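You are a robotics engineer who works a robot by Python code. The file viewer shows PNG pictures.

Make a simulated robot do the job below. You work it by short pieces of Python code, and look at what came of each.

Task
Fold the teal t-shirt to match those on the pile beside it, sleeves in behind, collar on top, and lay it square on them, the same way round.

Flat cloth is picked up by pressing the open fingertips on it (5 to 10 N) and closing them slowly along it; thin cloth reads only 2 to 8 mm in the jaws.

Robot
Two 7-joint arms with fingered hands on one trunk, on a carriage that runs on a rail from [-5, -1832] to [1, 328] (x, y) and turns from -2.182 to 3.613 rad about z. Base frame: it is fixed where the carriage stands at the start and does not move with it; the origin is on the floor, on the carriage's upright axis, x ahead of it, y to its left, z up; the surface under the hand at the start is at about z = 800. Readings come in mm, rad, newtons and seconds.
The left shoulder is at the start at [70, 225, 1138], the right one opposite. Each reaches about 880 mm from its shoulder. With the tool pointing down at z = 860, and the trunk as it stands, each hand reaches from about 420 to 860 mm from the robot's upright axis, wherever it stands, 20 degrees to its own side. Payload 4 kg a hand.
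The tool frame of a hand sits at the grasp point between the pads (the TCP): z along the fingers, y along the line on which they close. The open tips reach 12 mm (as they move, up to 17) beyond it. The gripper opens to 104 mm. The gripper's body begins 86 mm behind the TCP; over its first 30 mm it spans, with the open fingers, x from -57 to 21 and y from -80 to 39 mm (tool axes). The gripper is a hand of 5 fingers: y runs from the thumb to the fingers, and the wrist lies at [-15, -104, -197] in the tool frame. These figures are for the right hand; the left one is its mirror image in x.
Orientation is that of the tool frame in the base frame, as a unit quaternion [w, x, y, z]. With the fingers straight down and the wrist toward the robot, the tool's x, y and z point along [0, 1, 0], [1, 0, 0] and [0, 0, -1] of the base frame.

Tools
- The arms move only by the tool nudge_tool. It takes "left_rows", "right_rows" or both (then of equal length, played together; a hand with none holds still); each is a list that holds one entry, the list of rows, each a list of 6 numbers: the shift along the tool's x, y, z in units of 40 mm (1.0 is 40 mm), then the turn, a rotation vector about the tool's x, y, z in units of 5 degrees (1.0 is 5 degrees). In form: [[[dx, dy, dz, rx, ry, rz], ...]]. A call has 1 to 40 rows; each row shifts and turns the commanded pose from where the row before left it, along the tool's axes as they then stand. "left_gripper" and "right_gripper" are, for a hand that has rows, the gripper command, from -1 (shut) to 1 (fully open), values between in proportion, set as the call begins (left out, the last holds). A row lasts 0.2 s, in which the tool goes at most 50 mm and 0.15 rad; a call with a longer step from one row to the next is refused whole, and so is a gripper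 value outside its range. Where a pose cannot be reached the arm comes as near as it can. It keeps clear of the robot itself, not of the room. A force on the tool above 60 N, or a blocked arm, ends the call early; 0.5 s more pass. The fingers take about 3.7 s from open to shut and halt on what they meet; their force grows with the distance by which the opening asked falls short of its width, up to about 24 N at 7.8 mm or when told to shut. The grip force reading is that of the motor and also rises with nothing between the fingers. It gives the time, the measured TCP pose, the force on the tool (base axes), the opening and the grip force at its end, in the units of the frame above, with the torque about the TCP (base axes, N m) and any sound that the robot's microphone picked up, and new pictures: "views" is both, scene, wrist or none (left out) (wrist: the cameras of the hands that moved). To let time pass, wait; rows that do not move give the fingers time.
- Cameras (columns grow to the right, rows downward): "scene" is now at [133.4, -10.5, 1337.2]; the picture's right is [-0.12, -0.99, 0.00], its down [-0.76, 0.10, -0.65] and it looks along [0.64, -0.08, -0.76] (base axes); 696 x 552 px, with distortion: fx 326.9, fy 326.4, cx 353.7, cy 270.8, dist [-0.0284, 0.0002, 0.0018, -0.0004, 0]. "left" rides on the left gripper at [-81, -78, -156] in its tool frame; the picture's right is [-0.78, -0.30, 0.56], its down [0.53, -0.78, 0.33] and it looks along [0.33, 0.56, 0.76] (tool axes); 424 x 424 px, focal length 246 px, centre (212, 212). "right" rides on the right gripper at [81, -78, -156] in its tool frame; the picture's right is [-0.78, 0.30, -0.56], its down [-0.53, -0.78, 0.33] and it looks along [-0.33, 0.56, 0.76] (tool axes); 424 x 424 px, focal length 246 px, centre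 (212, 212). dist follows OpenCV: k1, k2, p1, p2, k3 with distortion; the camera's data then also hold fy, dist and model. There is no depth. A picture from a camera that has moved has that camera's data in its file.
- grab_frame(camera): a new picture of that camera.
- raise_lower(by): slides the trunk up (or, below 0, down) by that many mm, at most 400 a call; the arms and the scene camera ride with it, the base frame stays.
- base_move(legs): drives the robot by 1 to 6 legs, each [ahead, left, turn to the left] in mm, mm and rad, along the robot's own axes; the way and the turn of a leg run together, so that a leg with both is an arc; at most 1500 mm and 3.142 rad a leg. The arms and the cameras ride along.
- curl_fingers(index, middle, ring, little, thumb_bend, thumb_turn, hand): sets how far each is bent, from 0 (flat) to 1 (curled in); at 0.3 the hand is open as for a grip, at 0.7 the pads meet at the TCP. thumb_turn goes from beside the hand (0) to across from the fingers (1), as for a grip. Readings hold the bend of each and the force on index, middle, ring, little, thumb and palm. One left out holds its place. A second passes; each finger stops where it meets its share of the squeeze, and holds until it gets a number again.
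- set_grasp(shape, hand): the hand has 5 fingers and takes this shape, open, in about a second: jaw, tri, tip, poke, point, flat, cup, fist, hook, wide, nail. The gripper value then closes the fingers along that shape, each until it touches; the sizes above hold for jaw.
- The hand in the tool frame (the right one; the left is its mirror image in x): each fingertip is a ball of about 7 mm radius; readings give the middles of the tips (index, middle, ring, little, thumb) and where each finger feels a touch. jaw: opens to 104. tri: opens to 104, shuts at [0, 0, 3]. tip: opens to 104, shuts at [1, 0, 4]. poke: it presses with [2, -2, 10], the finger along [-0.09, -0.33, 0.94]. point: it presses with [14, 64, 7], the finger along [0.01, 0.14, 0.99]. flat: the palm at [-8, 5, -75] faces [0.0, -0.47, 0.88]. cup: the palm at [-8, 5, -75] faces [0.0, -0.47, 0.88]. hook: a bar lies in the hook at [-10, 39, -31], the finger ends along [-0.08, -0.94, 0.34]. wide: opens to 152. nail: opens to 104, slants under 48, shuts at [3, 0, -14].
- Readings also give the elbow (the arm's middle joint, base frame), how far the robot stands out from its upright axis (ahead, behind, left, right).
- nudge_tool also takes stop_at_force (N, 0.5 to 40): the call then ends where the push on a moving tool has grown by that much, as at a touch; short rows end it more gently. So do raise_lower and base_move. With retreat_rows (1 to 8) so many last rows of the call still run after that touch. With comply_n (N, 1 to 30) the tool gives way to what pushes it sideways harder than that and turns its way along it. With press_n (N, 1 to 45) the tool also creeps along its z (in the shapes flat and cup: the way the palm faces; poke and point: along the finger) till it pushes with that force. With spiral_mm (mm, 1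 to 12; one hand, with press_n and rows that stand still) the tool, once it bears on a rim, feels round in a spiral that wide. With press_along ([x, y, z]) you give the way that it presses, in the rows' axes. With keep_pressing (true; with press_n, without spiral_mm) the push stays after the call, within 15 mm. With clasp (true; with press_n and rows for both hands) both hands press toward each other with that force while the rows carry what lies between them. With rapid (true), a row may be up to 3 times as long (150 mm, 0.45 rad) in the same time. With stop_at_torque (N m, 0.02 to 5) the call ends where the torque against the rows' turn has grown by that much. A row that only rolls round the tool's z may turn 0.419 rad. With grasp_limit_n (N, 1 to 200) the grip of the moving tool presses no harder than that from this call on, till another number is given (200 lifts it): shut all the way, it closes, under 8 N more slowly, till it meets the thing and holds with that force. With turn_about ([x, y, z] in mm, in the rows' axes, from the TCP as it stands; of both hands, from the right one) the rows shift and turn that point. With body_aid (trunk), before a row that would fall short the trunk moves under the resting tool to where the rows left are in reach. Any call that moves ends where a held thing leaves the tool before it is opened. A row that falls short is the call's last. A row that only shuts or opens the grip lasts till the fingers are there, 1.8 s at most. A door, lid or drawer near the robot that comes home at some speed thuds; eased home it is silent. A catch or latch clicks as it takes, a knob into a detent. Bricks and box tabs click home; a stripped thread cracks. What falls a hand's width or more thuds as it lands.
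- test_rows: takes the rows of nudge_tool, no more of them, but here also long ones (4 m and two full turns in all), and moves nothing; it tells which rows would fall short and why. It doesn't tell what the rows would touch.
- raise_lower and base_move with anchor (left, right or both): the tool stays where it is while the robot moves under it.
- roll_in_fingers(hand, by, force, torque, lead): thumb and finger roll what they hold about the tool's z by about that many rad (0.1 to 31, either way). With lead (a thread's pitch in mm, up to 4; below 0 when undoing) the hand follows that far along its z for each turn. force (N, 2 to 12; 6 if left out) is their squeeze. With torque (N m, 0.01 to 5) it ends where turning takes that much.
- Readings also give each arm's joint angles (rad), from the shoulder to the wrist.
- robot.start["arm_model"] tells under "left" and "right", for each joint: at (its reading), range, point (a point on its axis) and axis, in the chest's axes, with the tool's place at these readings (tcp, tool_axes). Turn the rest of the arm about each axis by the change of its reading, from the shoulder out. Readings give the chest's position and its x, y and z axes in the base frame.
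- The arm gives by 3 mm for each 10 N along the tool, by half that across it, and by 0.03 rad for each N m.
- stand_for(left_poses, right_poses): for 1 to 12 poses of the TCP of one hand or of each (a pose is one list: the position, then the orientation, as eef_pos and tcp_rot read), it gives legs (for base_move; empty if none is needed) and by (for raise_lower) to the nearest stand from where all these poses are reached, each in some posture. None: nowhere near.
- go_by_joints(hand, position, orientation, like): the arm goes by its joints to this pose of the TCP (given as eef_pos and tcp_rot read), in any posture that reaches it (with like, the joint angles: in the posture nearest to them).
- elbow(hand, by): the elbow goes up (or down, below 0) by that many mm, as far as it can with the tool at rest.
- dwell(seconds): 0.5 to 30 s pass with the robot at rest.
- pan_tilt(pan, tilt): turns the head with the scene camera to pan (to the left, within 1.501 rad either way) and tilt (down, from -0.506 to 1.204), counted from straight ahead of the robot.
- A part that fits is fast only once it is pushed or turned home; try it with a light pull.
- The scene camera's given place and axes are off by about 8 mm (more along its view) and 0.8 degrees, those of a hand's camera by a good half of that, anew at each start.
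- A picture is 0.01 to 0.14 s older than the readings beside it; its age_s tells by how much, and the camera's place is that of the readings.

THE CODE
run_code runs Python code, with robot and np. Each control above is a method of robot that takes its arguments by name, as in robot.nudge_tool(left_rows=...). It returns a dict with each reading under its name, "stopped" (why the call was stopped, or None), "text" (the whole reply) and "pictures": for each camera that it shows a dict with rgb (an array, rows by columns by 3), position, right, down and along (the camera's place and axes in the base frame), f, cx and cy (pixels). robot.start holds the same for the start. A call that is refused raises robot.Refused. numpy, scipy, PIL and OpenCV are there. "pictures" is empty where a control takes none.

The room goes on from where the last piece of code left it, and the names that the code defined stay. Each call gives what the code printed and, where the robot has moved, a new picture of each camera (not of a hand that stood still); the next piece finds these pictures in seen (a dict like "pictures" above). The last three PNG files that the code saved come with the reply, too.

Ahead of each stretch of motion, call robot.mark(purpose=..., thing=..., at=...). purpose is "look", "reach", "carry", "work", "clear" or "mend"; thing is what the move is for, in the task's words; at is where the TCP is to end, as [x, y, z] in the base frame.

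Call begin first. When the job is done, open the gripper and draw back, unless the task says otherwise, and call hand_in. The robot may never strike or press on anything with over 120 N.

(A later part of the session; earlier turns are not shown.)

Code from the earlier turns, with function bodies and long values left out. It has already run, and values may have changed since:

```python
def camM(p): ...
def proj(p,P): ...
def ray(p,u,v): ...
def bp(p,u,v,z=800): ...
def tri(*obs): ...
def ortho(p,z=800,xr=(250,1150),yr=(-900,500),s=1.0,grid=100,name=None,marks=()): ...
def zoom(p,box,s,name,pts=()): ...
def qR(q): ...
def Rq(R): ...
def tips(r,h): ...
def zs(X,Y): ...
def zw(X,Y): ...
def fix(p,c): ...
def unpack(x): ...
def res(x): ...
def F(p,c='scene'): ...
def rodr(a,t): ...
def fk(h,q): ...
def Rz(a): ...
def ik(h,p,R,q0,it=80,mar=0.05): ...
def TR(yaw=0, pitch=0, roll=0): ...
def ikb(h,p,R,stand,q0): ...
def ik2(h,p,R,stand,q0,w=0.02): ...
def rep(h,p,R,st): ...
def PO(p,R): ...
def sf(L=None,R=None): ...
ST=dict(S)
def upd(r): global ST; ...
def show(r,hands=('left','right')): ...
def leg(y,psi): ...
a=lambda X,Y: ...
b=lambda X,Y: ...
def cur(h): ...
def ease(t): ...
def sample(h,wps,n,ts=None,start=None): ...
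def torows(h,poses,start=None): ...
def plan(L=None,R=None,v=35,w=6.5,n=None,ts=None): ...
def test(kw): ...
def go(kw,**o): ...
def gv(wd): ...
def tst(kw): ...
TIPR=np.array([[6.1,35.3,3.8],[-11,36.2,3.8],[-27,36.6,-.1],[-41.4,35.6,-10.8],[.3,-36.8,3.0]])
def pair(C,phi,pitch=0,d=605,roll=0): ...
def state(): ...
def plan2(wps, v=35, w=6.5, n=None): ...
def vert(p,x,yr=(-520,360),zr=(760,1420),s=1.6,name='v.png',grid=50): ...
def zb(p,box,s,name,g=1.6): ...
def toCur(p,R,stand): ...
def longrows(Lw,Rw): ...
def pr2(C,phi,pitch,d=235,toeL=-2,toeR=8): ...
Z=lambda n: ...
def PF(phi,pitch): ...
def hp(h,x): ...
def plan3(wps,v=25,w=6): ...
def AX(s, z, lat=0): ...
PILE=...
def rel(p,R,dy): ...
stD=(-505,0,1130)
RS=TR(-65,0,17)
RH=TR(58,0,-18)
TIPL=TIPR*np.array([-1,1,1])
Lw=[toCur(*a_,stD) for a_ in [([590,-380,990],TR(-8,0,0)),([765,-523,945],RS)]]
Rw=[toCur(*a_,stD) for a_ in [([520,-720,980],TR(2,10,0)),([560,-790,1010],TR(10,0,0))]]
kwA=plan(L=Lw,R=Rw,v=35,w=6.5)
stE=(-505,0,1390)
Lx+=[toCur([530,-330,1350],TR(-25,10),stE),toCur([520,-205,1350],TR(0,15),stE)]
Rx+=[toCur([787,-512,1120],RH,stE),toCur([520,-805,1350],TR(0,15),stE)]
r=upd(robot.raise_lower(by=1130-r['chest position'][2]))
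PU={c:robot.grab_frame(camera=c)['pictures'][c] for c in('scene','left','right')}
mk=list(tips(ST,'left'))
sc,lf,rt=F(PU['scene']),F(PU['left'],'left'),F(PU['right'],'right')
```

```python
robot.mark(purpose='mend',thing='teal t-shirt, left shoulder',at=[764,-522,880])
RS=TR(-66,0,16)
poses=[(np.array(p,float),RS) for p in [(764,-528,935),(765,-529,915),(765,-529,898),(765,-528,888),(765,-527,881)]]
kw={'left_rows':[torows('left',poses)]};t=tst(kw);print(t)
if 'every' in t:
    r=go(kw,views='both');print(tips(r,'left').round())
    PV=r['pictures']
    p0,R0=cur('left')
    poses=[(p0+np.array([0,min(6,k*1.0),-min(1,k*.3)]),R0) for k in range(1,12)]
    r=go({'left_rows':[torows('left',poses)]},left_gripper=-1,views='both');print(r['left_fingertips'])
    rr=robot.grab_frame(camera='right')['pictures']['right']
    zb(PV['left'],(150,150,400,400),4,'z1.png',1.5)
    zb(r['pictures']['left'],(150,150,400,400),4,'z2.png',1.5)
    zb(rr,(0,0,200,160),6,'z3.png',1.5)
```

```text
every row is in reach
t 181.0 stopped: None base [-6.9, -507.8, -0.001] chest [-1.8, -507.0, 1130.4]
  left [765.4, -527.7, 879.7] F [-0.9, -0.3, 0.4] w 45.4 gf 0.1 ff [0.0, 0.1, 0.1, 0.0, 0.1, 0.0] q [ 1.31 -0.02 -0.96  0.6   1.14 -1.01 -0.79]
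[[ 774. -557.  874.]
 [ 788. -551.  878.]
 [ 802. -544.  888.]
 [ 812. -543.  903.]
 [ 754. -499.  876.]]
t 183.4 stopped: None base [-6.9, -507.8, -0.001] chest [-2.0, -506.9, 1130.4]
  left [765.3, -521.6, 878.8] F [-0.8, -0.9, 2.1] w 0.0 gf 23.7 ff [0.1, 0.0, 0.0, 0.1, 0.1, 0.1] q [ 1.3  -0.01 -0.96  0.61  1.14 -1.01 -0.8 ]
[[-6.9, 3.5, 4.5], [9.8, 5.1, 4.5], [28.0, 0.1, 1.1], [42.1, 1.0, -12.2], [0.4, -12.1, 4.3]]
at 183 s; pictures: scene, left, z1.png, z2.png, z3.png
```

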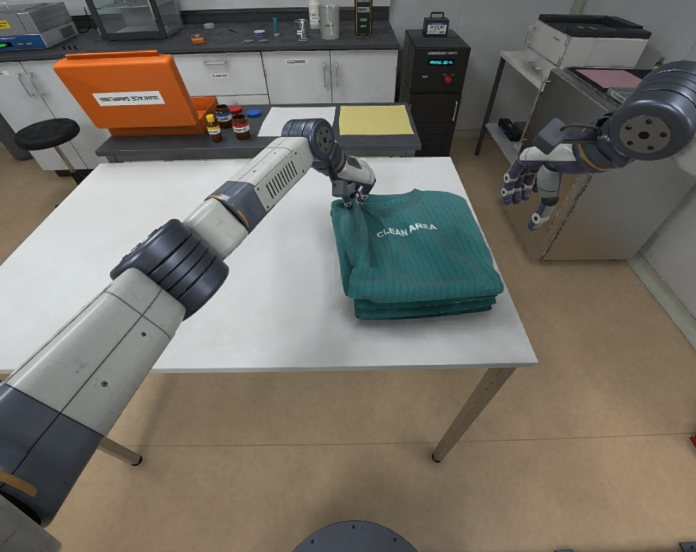

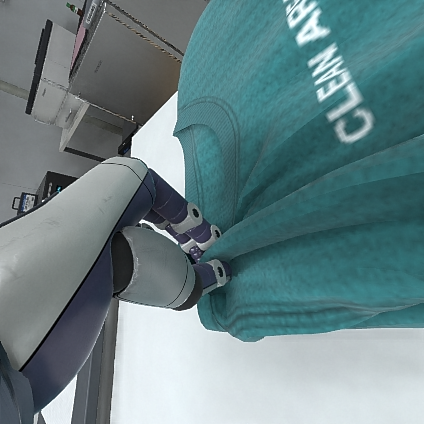

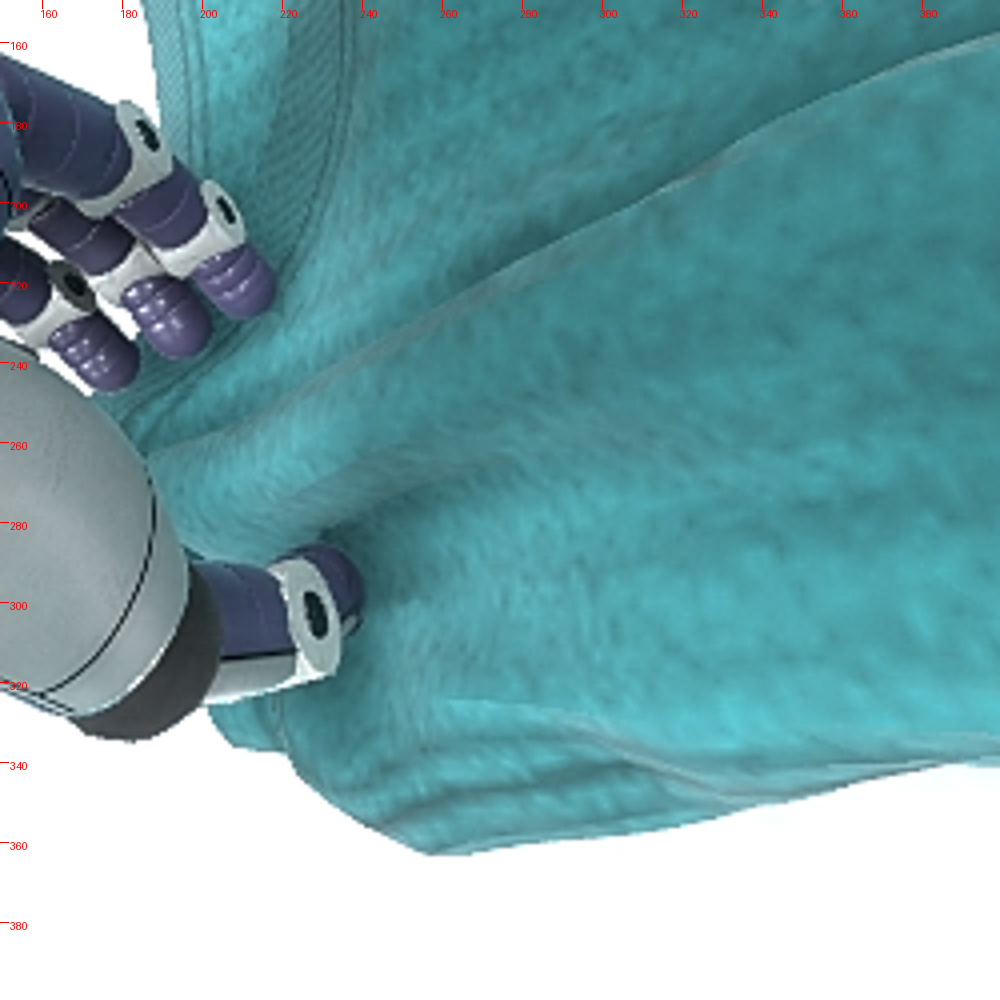

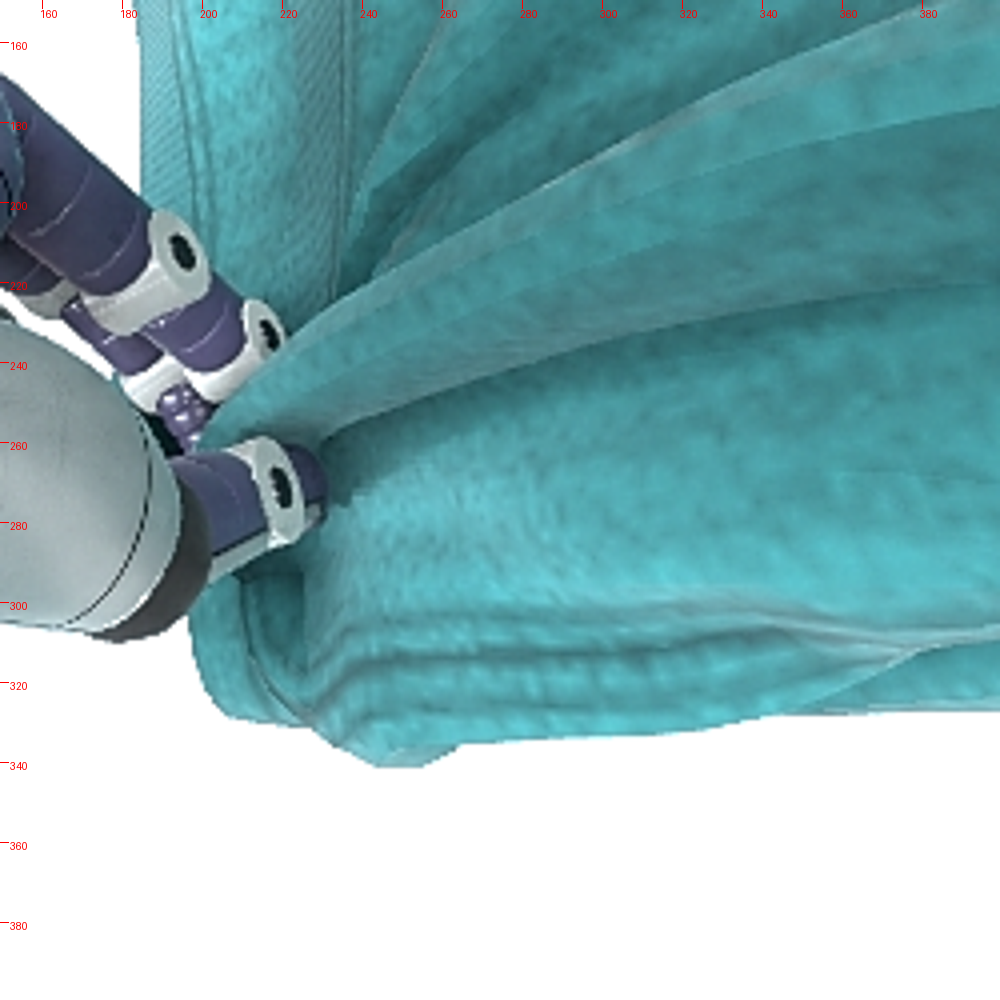

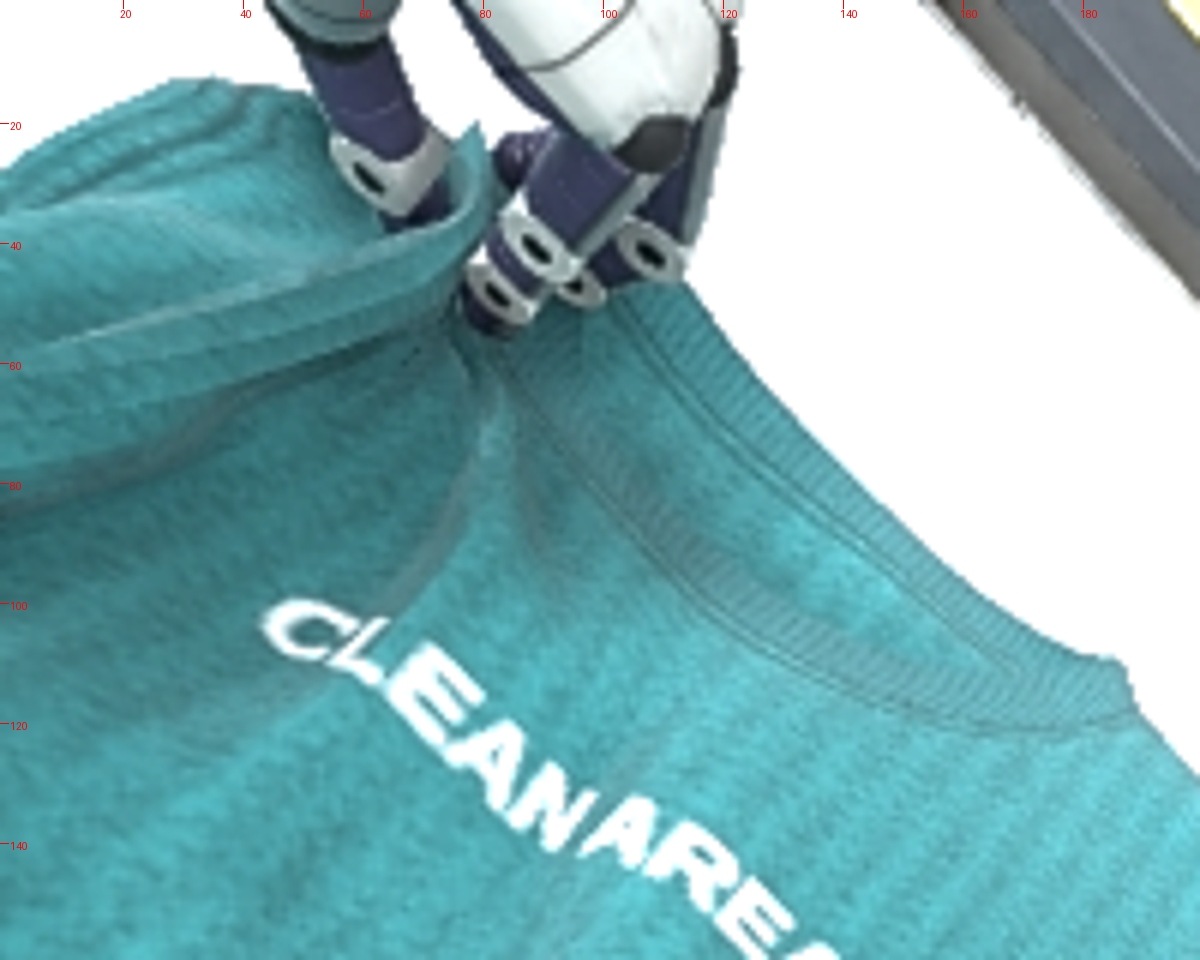

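```python
robot.mark(purpose='mend',thing='teal t-shirt',at=[545,-385,1105])
kw=plan(L=[([735,-508,990],TR(-60,4,10)),([640,-450,1080],TR(-42,8,3)),([545,-385,1105],TR(-25,10,0))],v=25);t=tst(kw);print(len(kw['left_rows'][0]),t)
if 'every' in t:
    r=go(kw,views='both')
    PW={c:robot.grab_frame(camera=c)['pictures'][c] for c in('scene','left','right')}
    zb(PW['scene'],(220,100,520,340),4,'z1.png',1.5)
    zb(PW['right'],(0,0,260,340),3,'z2.png',1.5)
```

```text
22 every row is in reach
t 188.2 stopped: None base [-6.9, -507.8, -0.001] chest [-1.7, -507.0, 1130.5]
  left [544.5, -385.5, 1104.0] F [0.5, -0.1, -0.4] w 0.0 gf 24.4 ff [0.0, 0.0, 0.0, 0.0, 0.0, 0.1] q [ 1.32  0.66 -0.74  2.    1.08 -1.64  0.62]
at 190 s; pictures: scene, left, z1.png, z2.png
```

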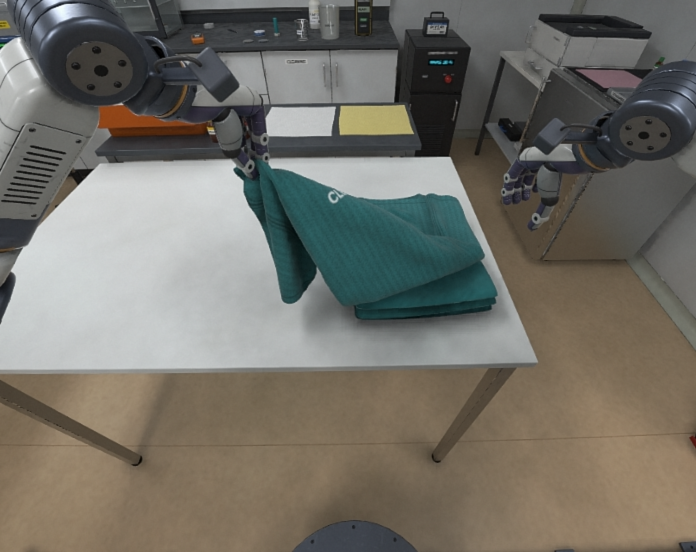

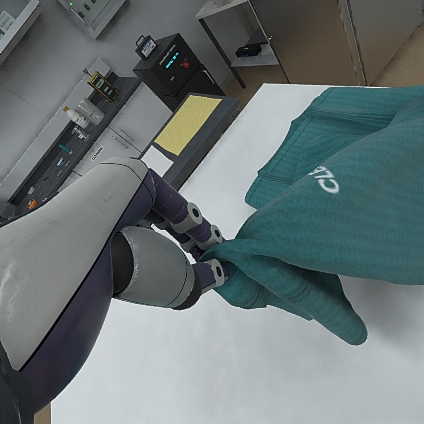

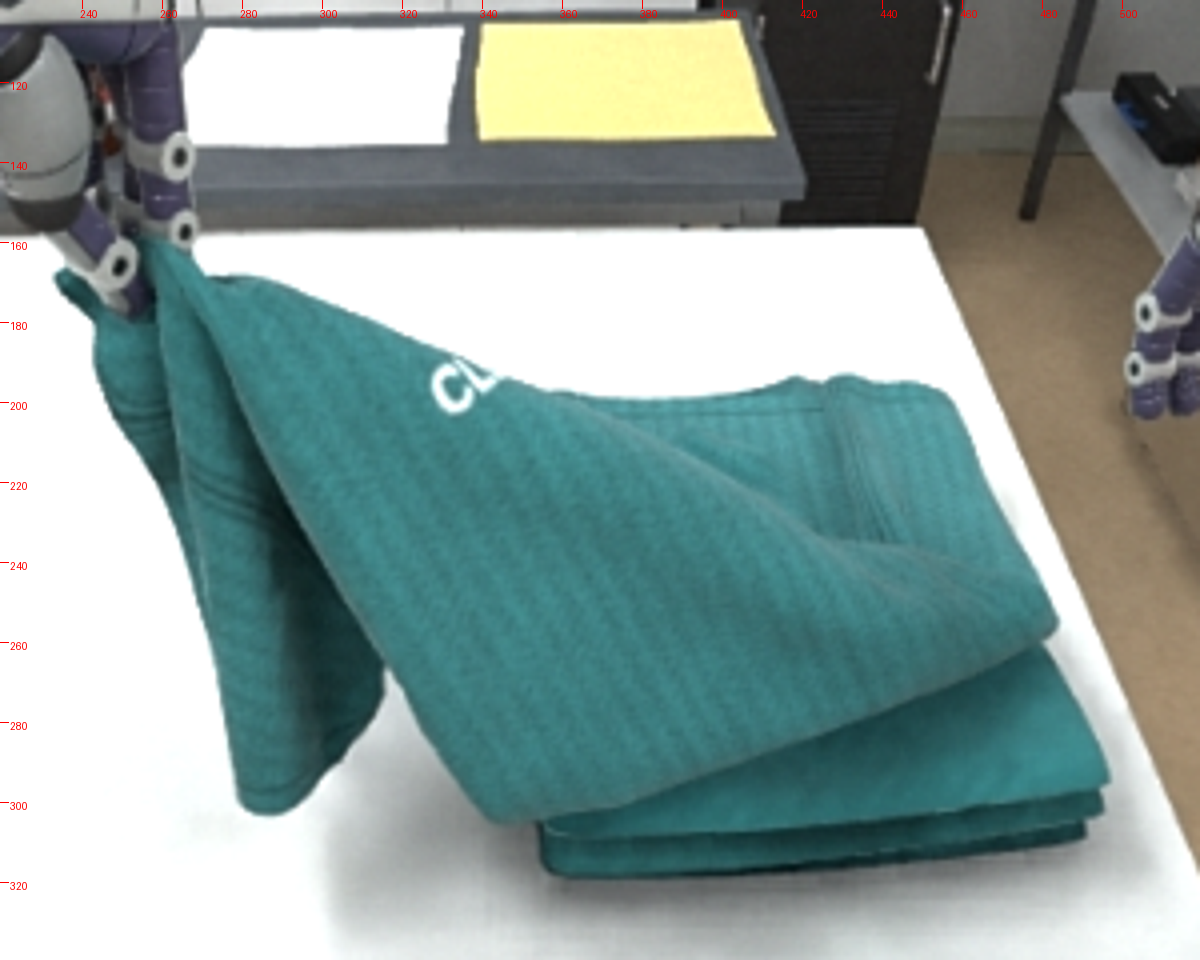

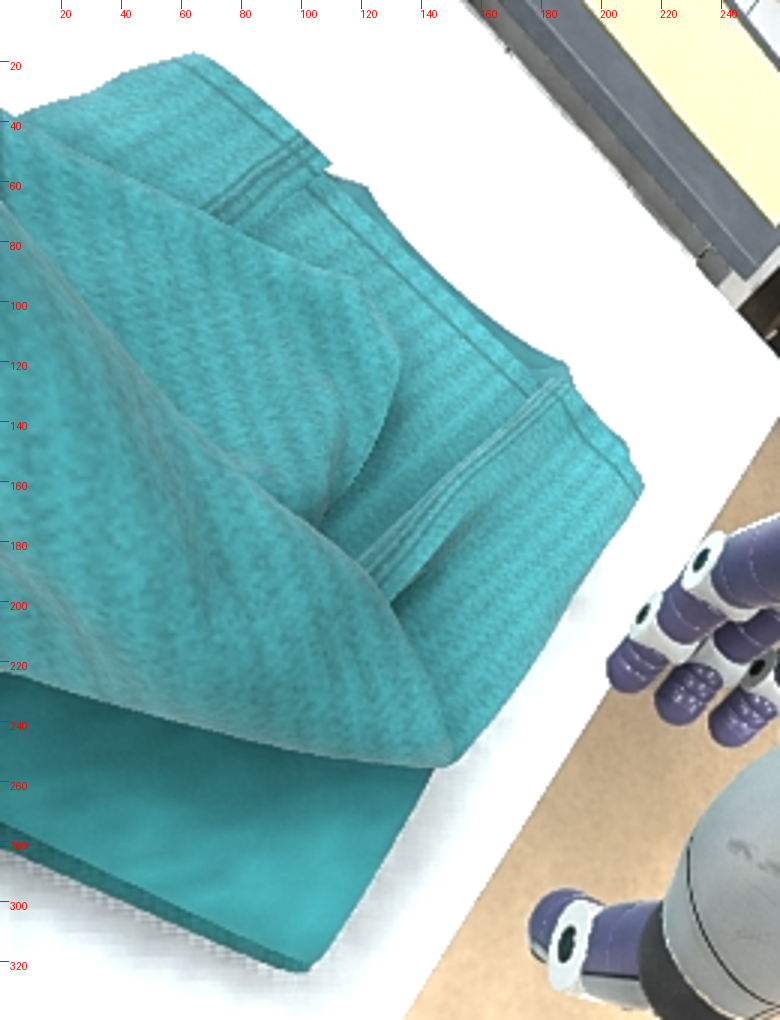

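```python
sc,lf,rt=F(PW['scene']),F(PW['left'],'left'),F(PW['right'],'right')
print('hem corner L',tri((rt,66,17),(lf,245,200)))
print('flap corner',tri((rt,109,54),(lf,258,172)))
ortho(rt,z=856,xr=(600,880),yr=(-830,-420),s=2.8,grid=50,name='o_r.png',marks=PILE)
ortho(lf,z=856,xr=(600,880),yr=(-830,-420),s=2.8,grid=50,name='o_l.png',marks=PILE)
zb(PW['left'],(180,140,424,380),4,'z1.png',1.6)
```

```text
hem corner L (array([ 792.847, -469.773,  862.895]), [2.3, 2.3])
flap corner (array([ 810.826, -537.293,  861.142]), [2.1, 2.1])
at 190 s; pictures: o_r.png, o_l.png, z1.png
```

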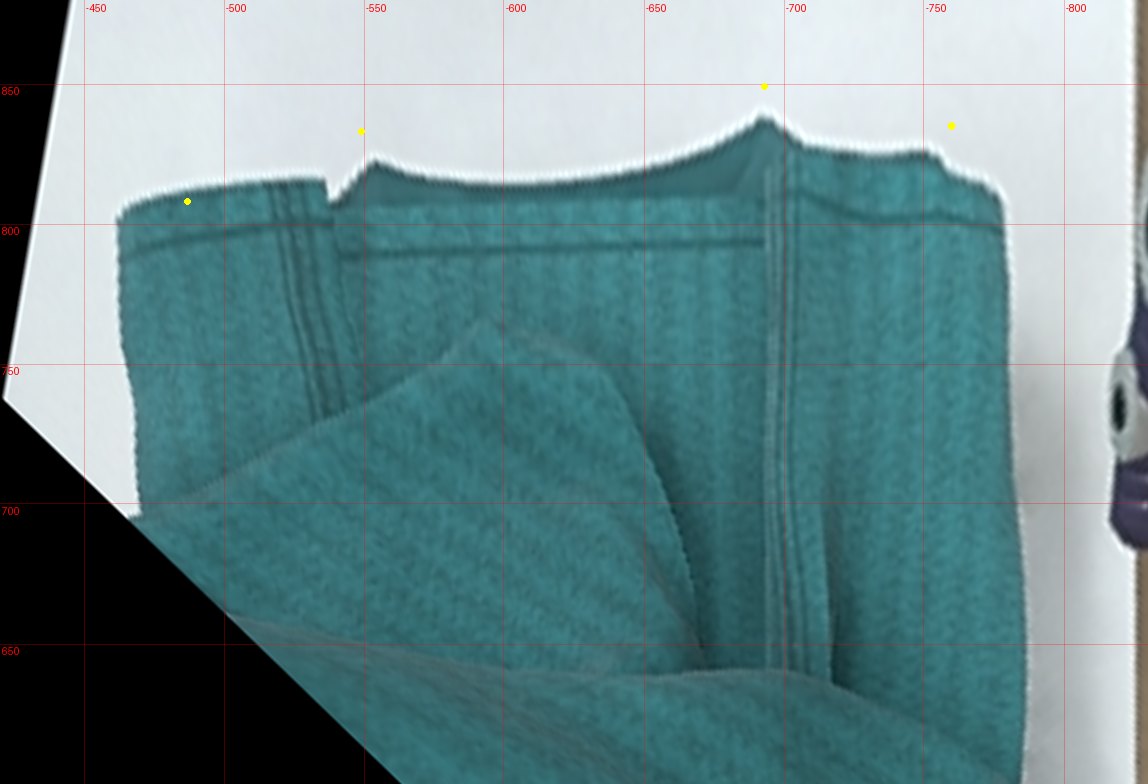

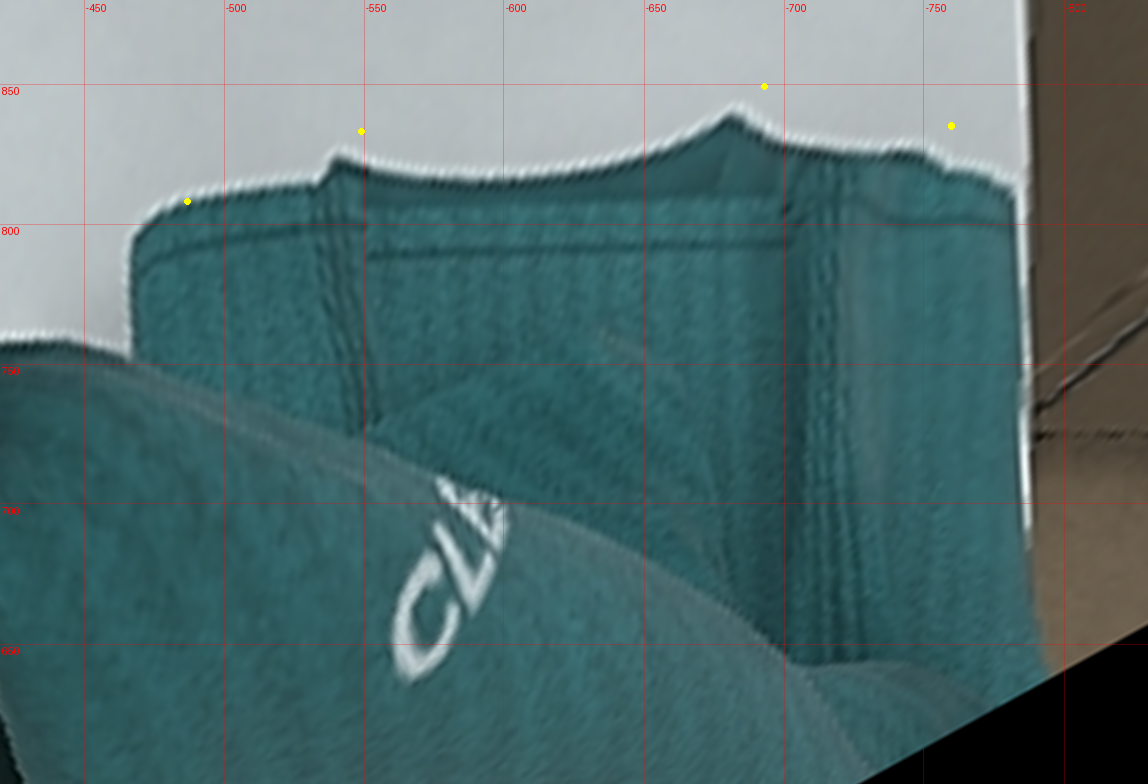

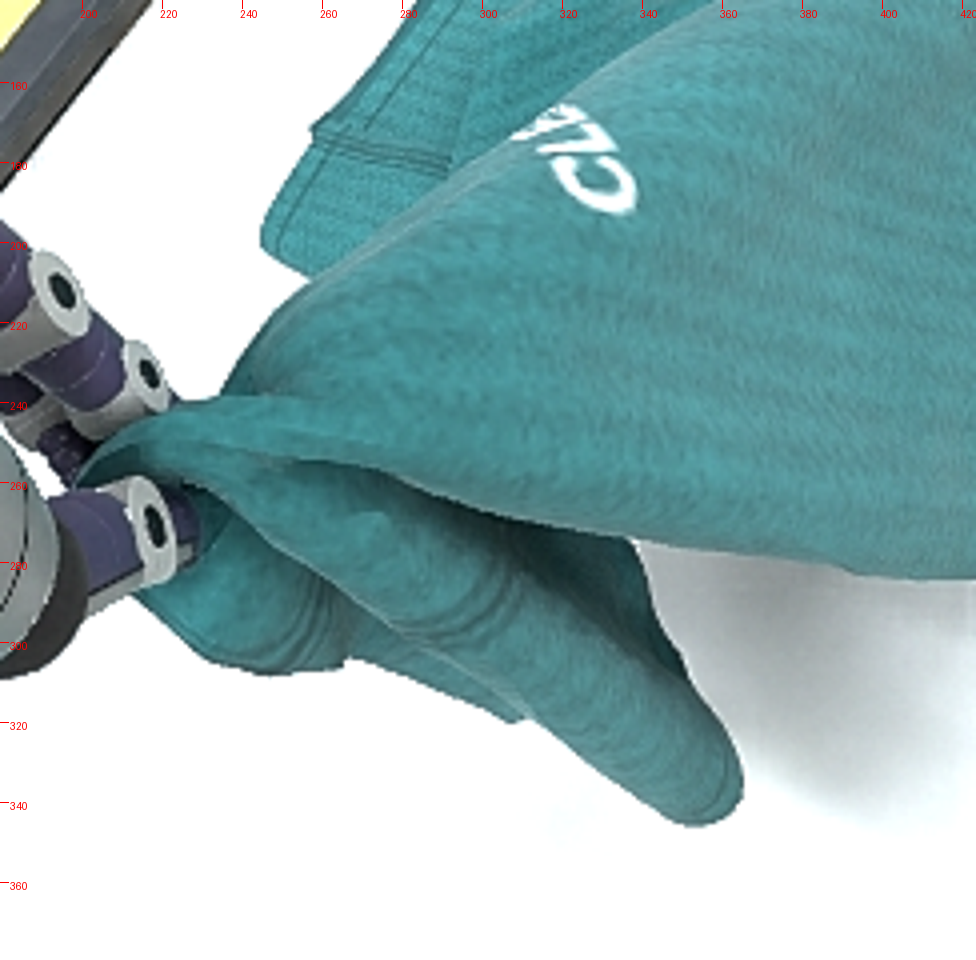

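```python
TIP40=np.array([[6.1,26.3,3.9],[-11,27,4],[-27,27.5,0],[-41.4,27,-11],[.3,-27.8,3.0]])
for yaw,pitch,roll in [(70,-8,-22),(66,-8,-22),(62,-8,-22),(62,-8,-26),(55,-8,-20)]:
    R1=TR(yaw,pitch,roll);off=TIP40@R1.T;p=np.array([766,-498,859])-off[4]
    print((yaw,pitch,roll),p.round(),(p+off)[:3].round().tolist(),tst(plan(R=[([700,-620,1010],TR(35,0,-10)),(p+[0,0,70],R1),(p+[0,0,-6],R1)]))[:120],rep('right',p,R1,(-507,0,1130)))
```

```text
(70, -8, -22) [ 775. -471.  858.] [[779.0, -446.0, 848.0], [795.0, -450.0, 855.0], [808.0, -453.0, 864.0]] every row is in reach R e0/0.00 q[ 1.4 -0.2 -1.2  0.3  1.3 -0.9 -1. ] sw660 el[ 396. -645. 1084.] wr_r692
(66, -8, -22) [ 777. -472.  858.] [[783.0, -447.0, 848.0], [798.0, -452.0, 855.0], [811.0, -456.0, 864.0]] every row is in reach R e0/0.00 q[ 1.4 -0.2 -1.2  0.3  1.3 -0.9 -0.9] sw660 el[ 395. -641. 1085.] wr_r690
(62, -8, -22) [ 778. -473.  858.] [[787.0, -449.0, 848.0], [801.0, -455.0, 855.0], [814.0, -459.0, 864.0]] every row is in reach R e0/0.00 q[ 1.4 -0.2 -1.2  0.2  1.2 -0.9 -0.8] sw660 el[ 394. -635. 1087.] wr_r689
(62, -8, -26) [ 778. -473.  858.] [[787.0, -449.0, 848.0], [801.0, -455.0, 855.0], [813.0, -459.0, 866.0]] every row is in reach R e0/0.00 q[ 1.4 -0.1 -1.3  0.5  1.2 -0.9 -0.7] sw652 el[ 399. -666. 1074.] wr_r677
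(55, -8, -20) [ 781. -475.  858.] [[792.0, -451.0, 849.0], [806.0, -460.0, 854.0], [819.0, -466.0, 863.0]] right hand would fall short: row 18, 22 (row 18: the arm is stretched; short by 7.0 mm and 0.0 rad; no clear posture rea R e4/0.01 q[ 1.4 -0.3 -1.2  0.1  1.2 -0.9 -0.7] sw661 el[ 389. -619. 1093.] wr_r688
at 190 s; pictures: scene
```

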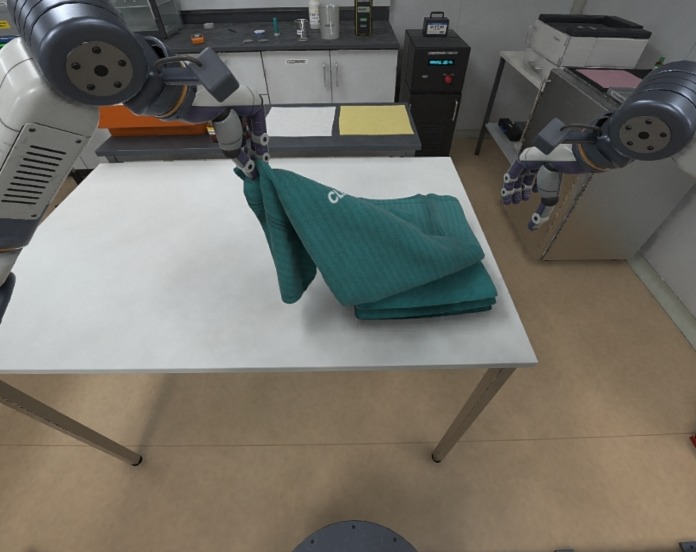

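```python
import inspect
print(cur('left'),cur('right'))
P={c:robot.grab_frame(camera=c)['pictures'][c] for c in ['scene','left','right']}
from PIL import Image
Image.fromarray(P['scene']['rgb']).resize((1392,1104),Image.LANCZOS).save('s.png')
Image.fromarray(P['left']['rgb']).resize((848,848),Image.LANCZOS).save('l.png')
Image.fromarray(P['right']['rgb']).resize((848,848),Image.LANCZOS).save('r.png')
```

```text
(array([ 544.5, -385.5, 1104. ]), array([[ 0.423,  0.892,  0.157],
       [ 0.906, -0.418, -0.065],
       [ 0.008,  0.17 , -0.985]])) (array([ 558.6, -791.4, 1011.3]), array([[-0.173,  0.985,  0.   ],
       [ 0.985,  0.173, -0.003],
       [-0.003, -0.   , -1.   ]]))
at 190 s; pictures: s.png, l.png, r.png
```

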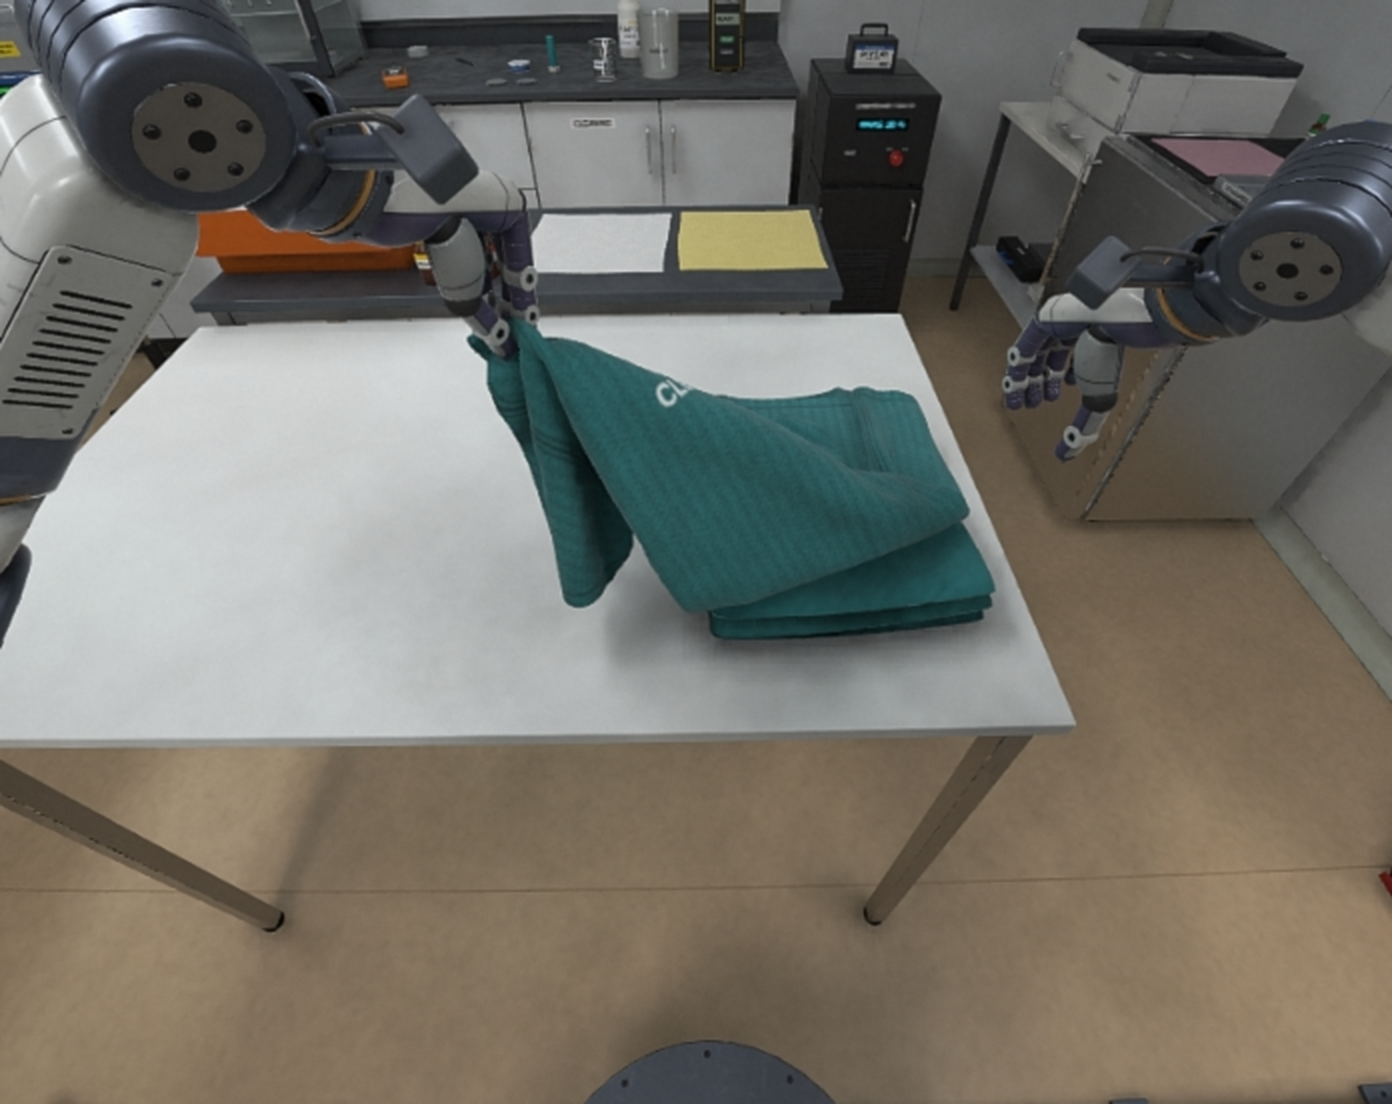

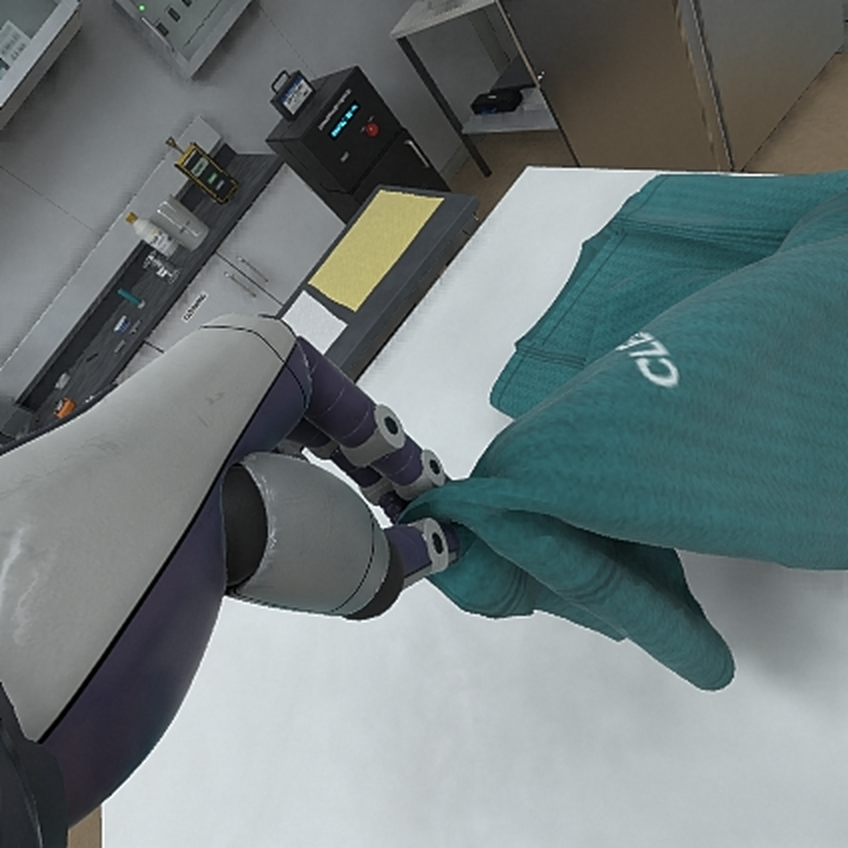

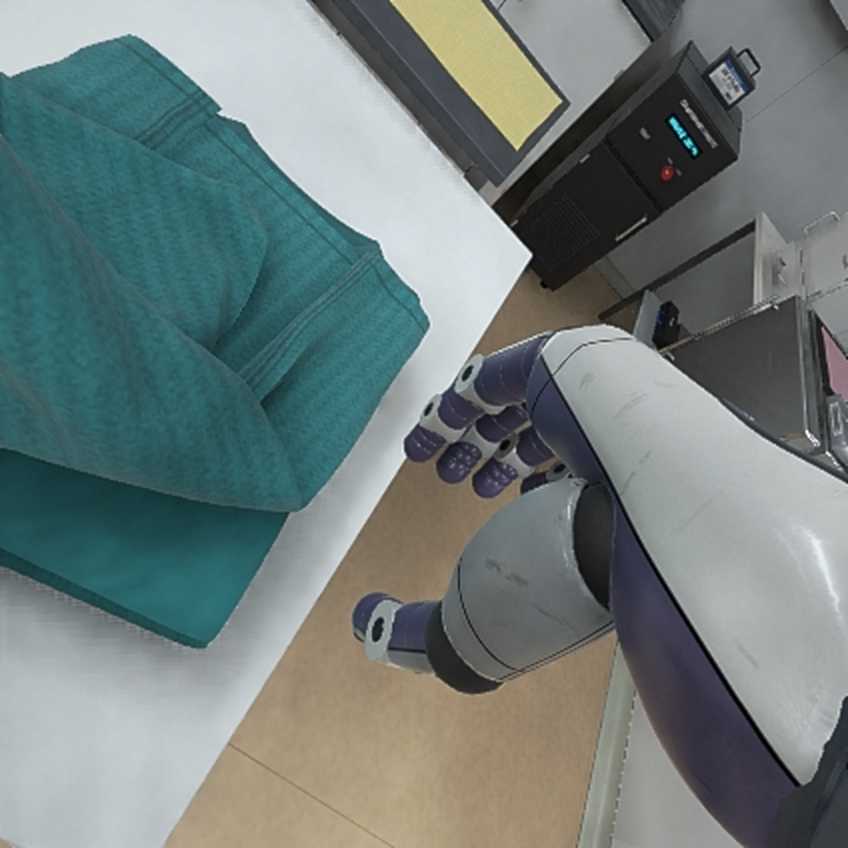

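```python
print(TIPR); print(TIP40)
R=TR(62,-8,-26); p=np.array([778,-473,858.])
print(np.round(R,2))
T40=np.array(TIP40)
print(np.round(p+T40@R.T,1))
Tsh=np.array([[6,7,4],[-11,7,4],[-27,8,0],[-42,10,-12],[0,-8,3]])
print(np.round(p+Tsh@R.T,1))
mk=[tuple(q) for q in (p+T40@R.T)]
try:
    ortho(F(P['left'],'left'),z=862,xr=(650,900),yr=(-650,-400),s=3,grid=50,name='ol.png',marks=[q[:2] for q in mk])
    ortho(F(P['right'],'right'),z=862,xr=(600,900),yr=(-820,-400),s=2.5,grid=50,name='or.png',marks=[q[:2] for q in mk])
except Exception as e: print(e)
zb(P['left'],(220,80,424,230),5,'zl.png')
```

```text
[[  6.1  35.3   3.8]
 [-11.   36.2   3.8]
 [-27.   36.6  -0.1]
 [-41.4  35.6 -10.8]
 [  0.3 -36.8   3. ]]
[[  6.1  26.3   3.9]
 [-11.   27.    4. ]
 [-27.   27.5   0. ]
 [-41.4  27.  -11. ]
 [  0.3 -27.8   3. ]]
[[-0.82  0.46  0.33]
 [ 0.37  0.87 -0.32]
 [-0.43 -0.14 -0.89]]
[[ 786.5 -449.   848.2]
 [ 800.9 -454.7  855.5]
 [ 813.  -458.9  865.9]
 [ 821.  -461.2  882. ]
 [ 765.8 -498.1  859.1]]
[[ 777.6 -465.9  850.9]
 [ 791.6 -472.2  858.2]
 [ 803.9 -475.9  868.6]
 [ 813.2 -475.9  885.5]
 [ 775.3 -480.9  856.4]]
at 190 s; pictures: ol.png, or.png, zl.png
```

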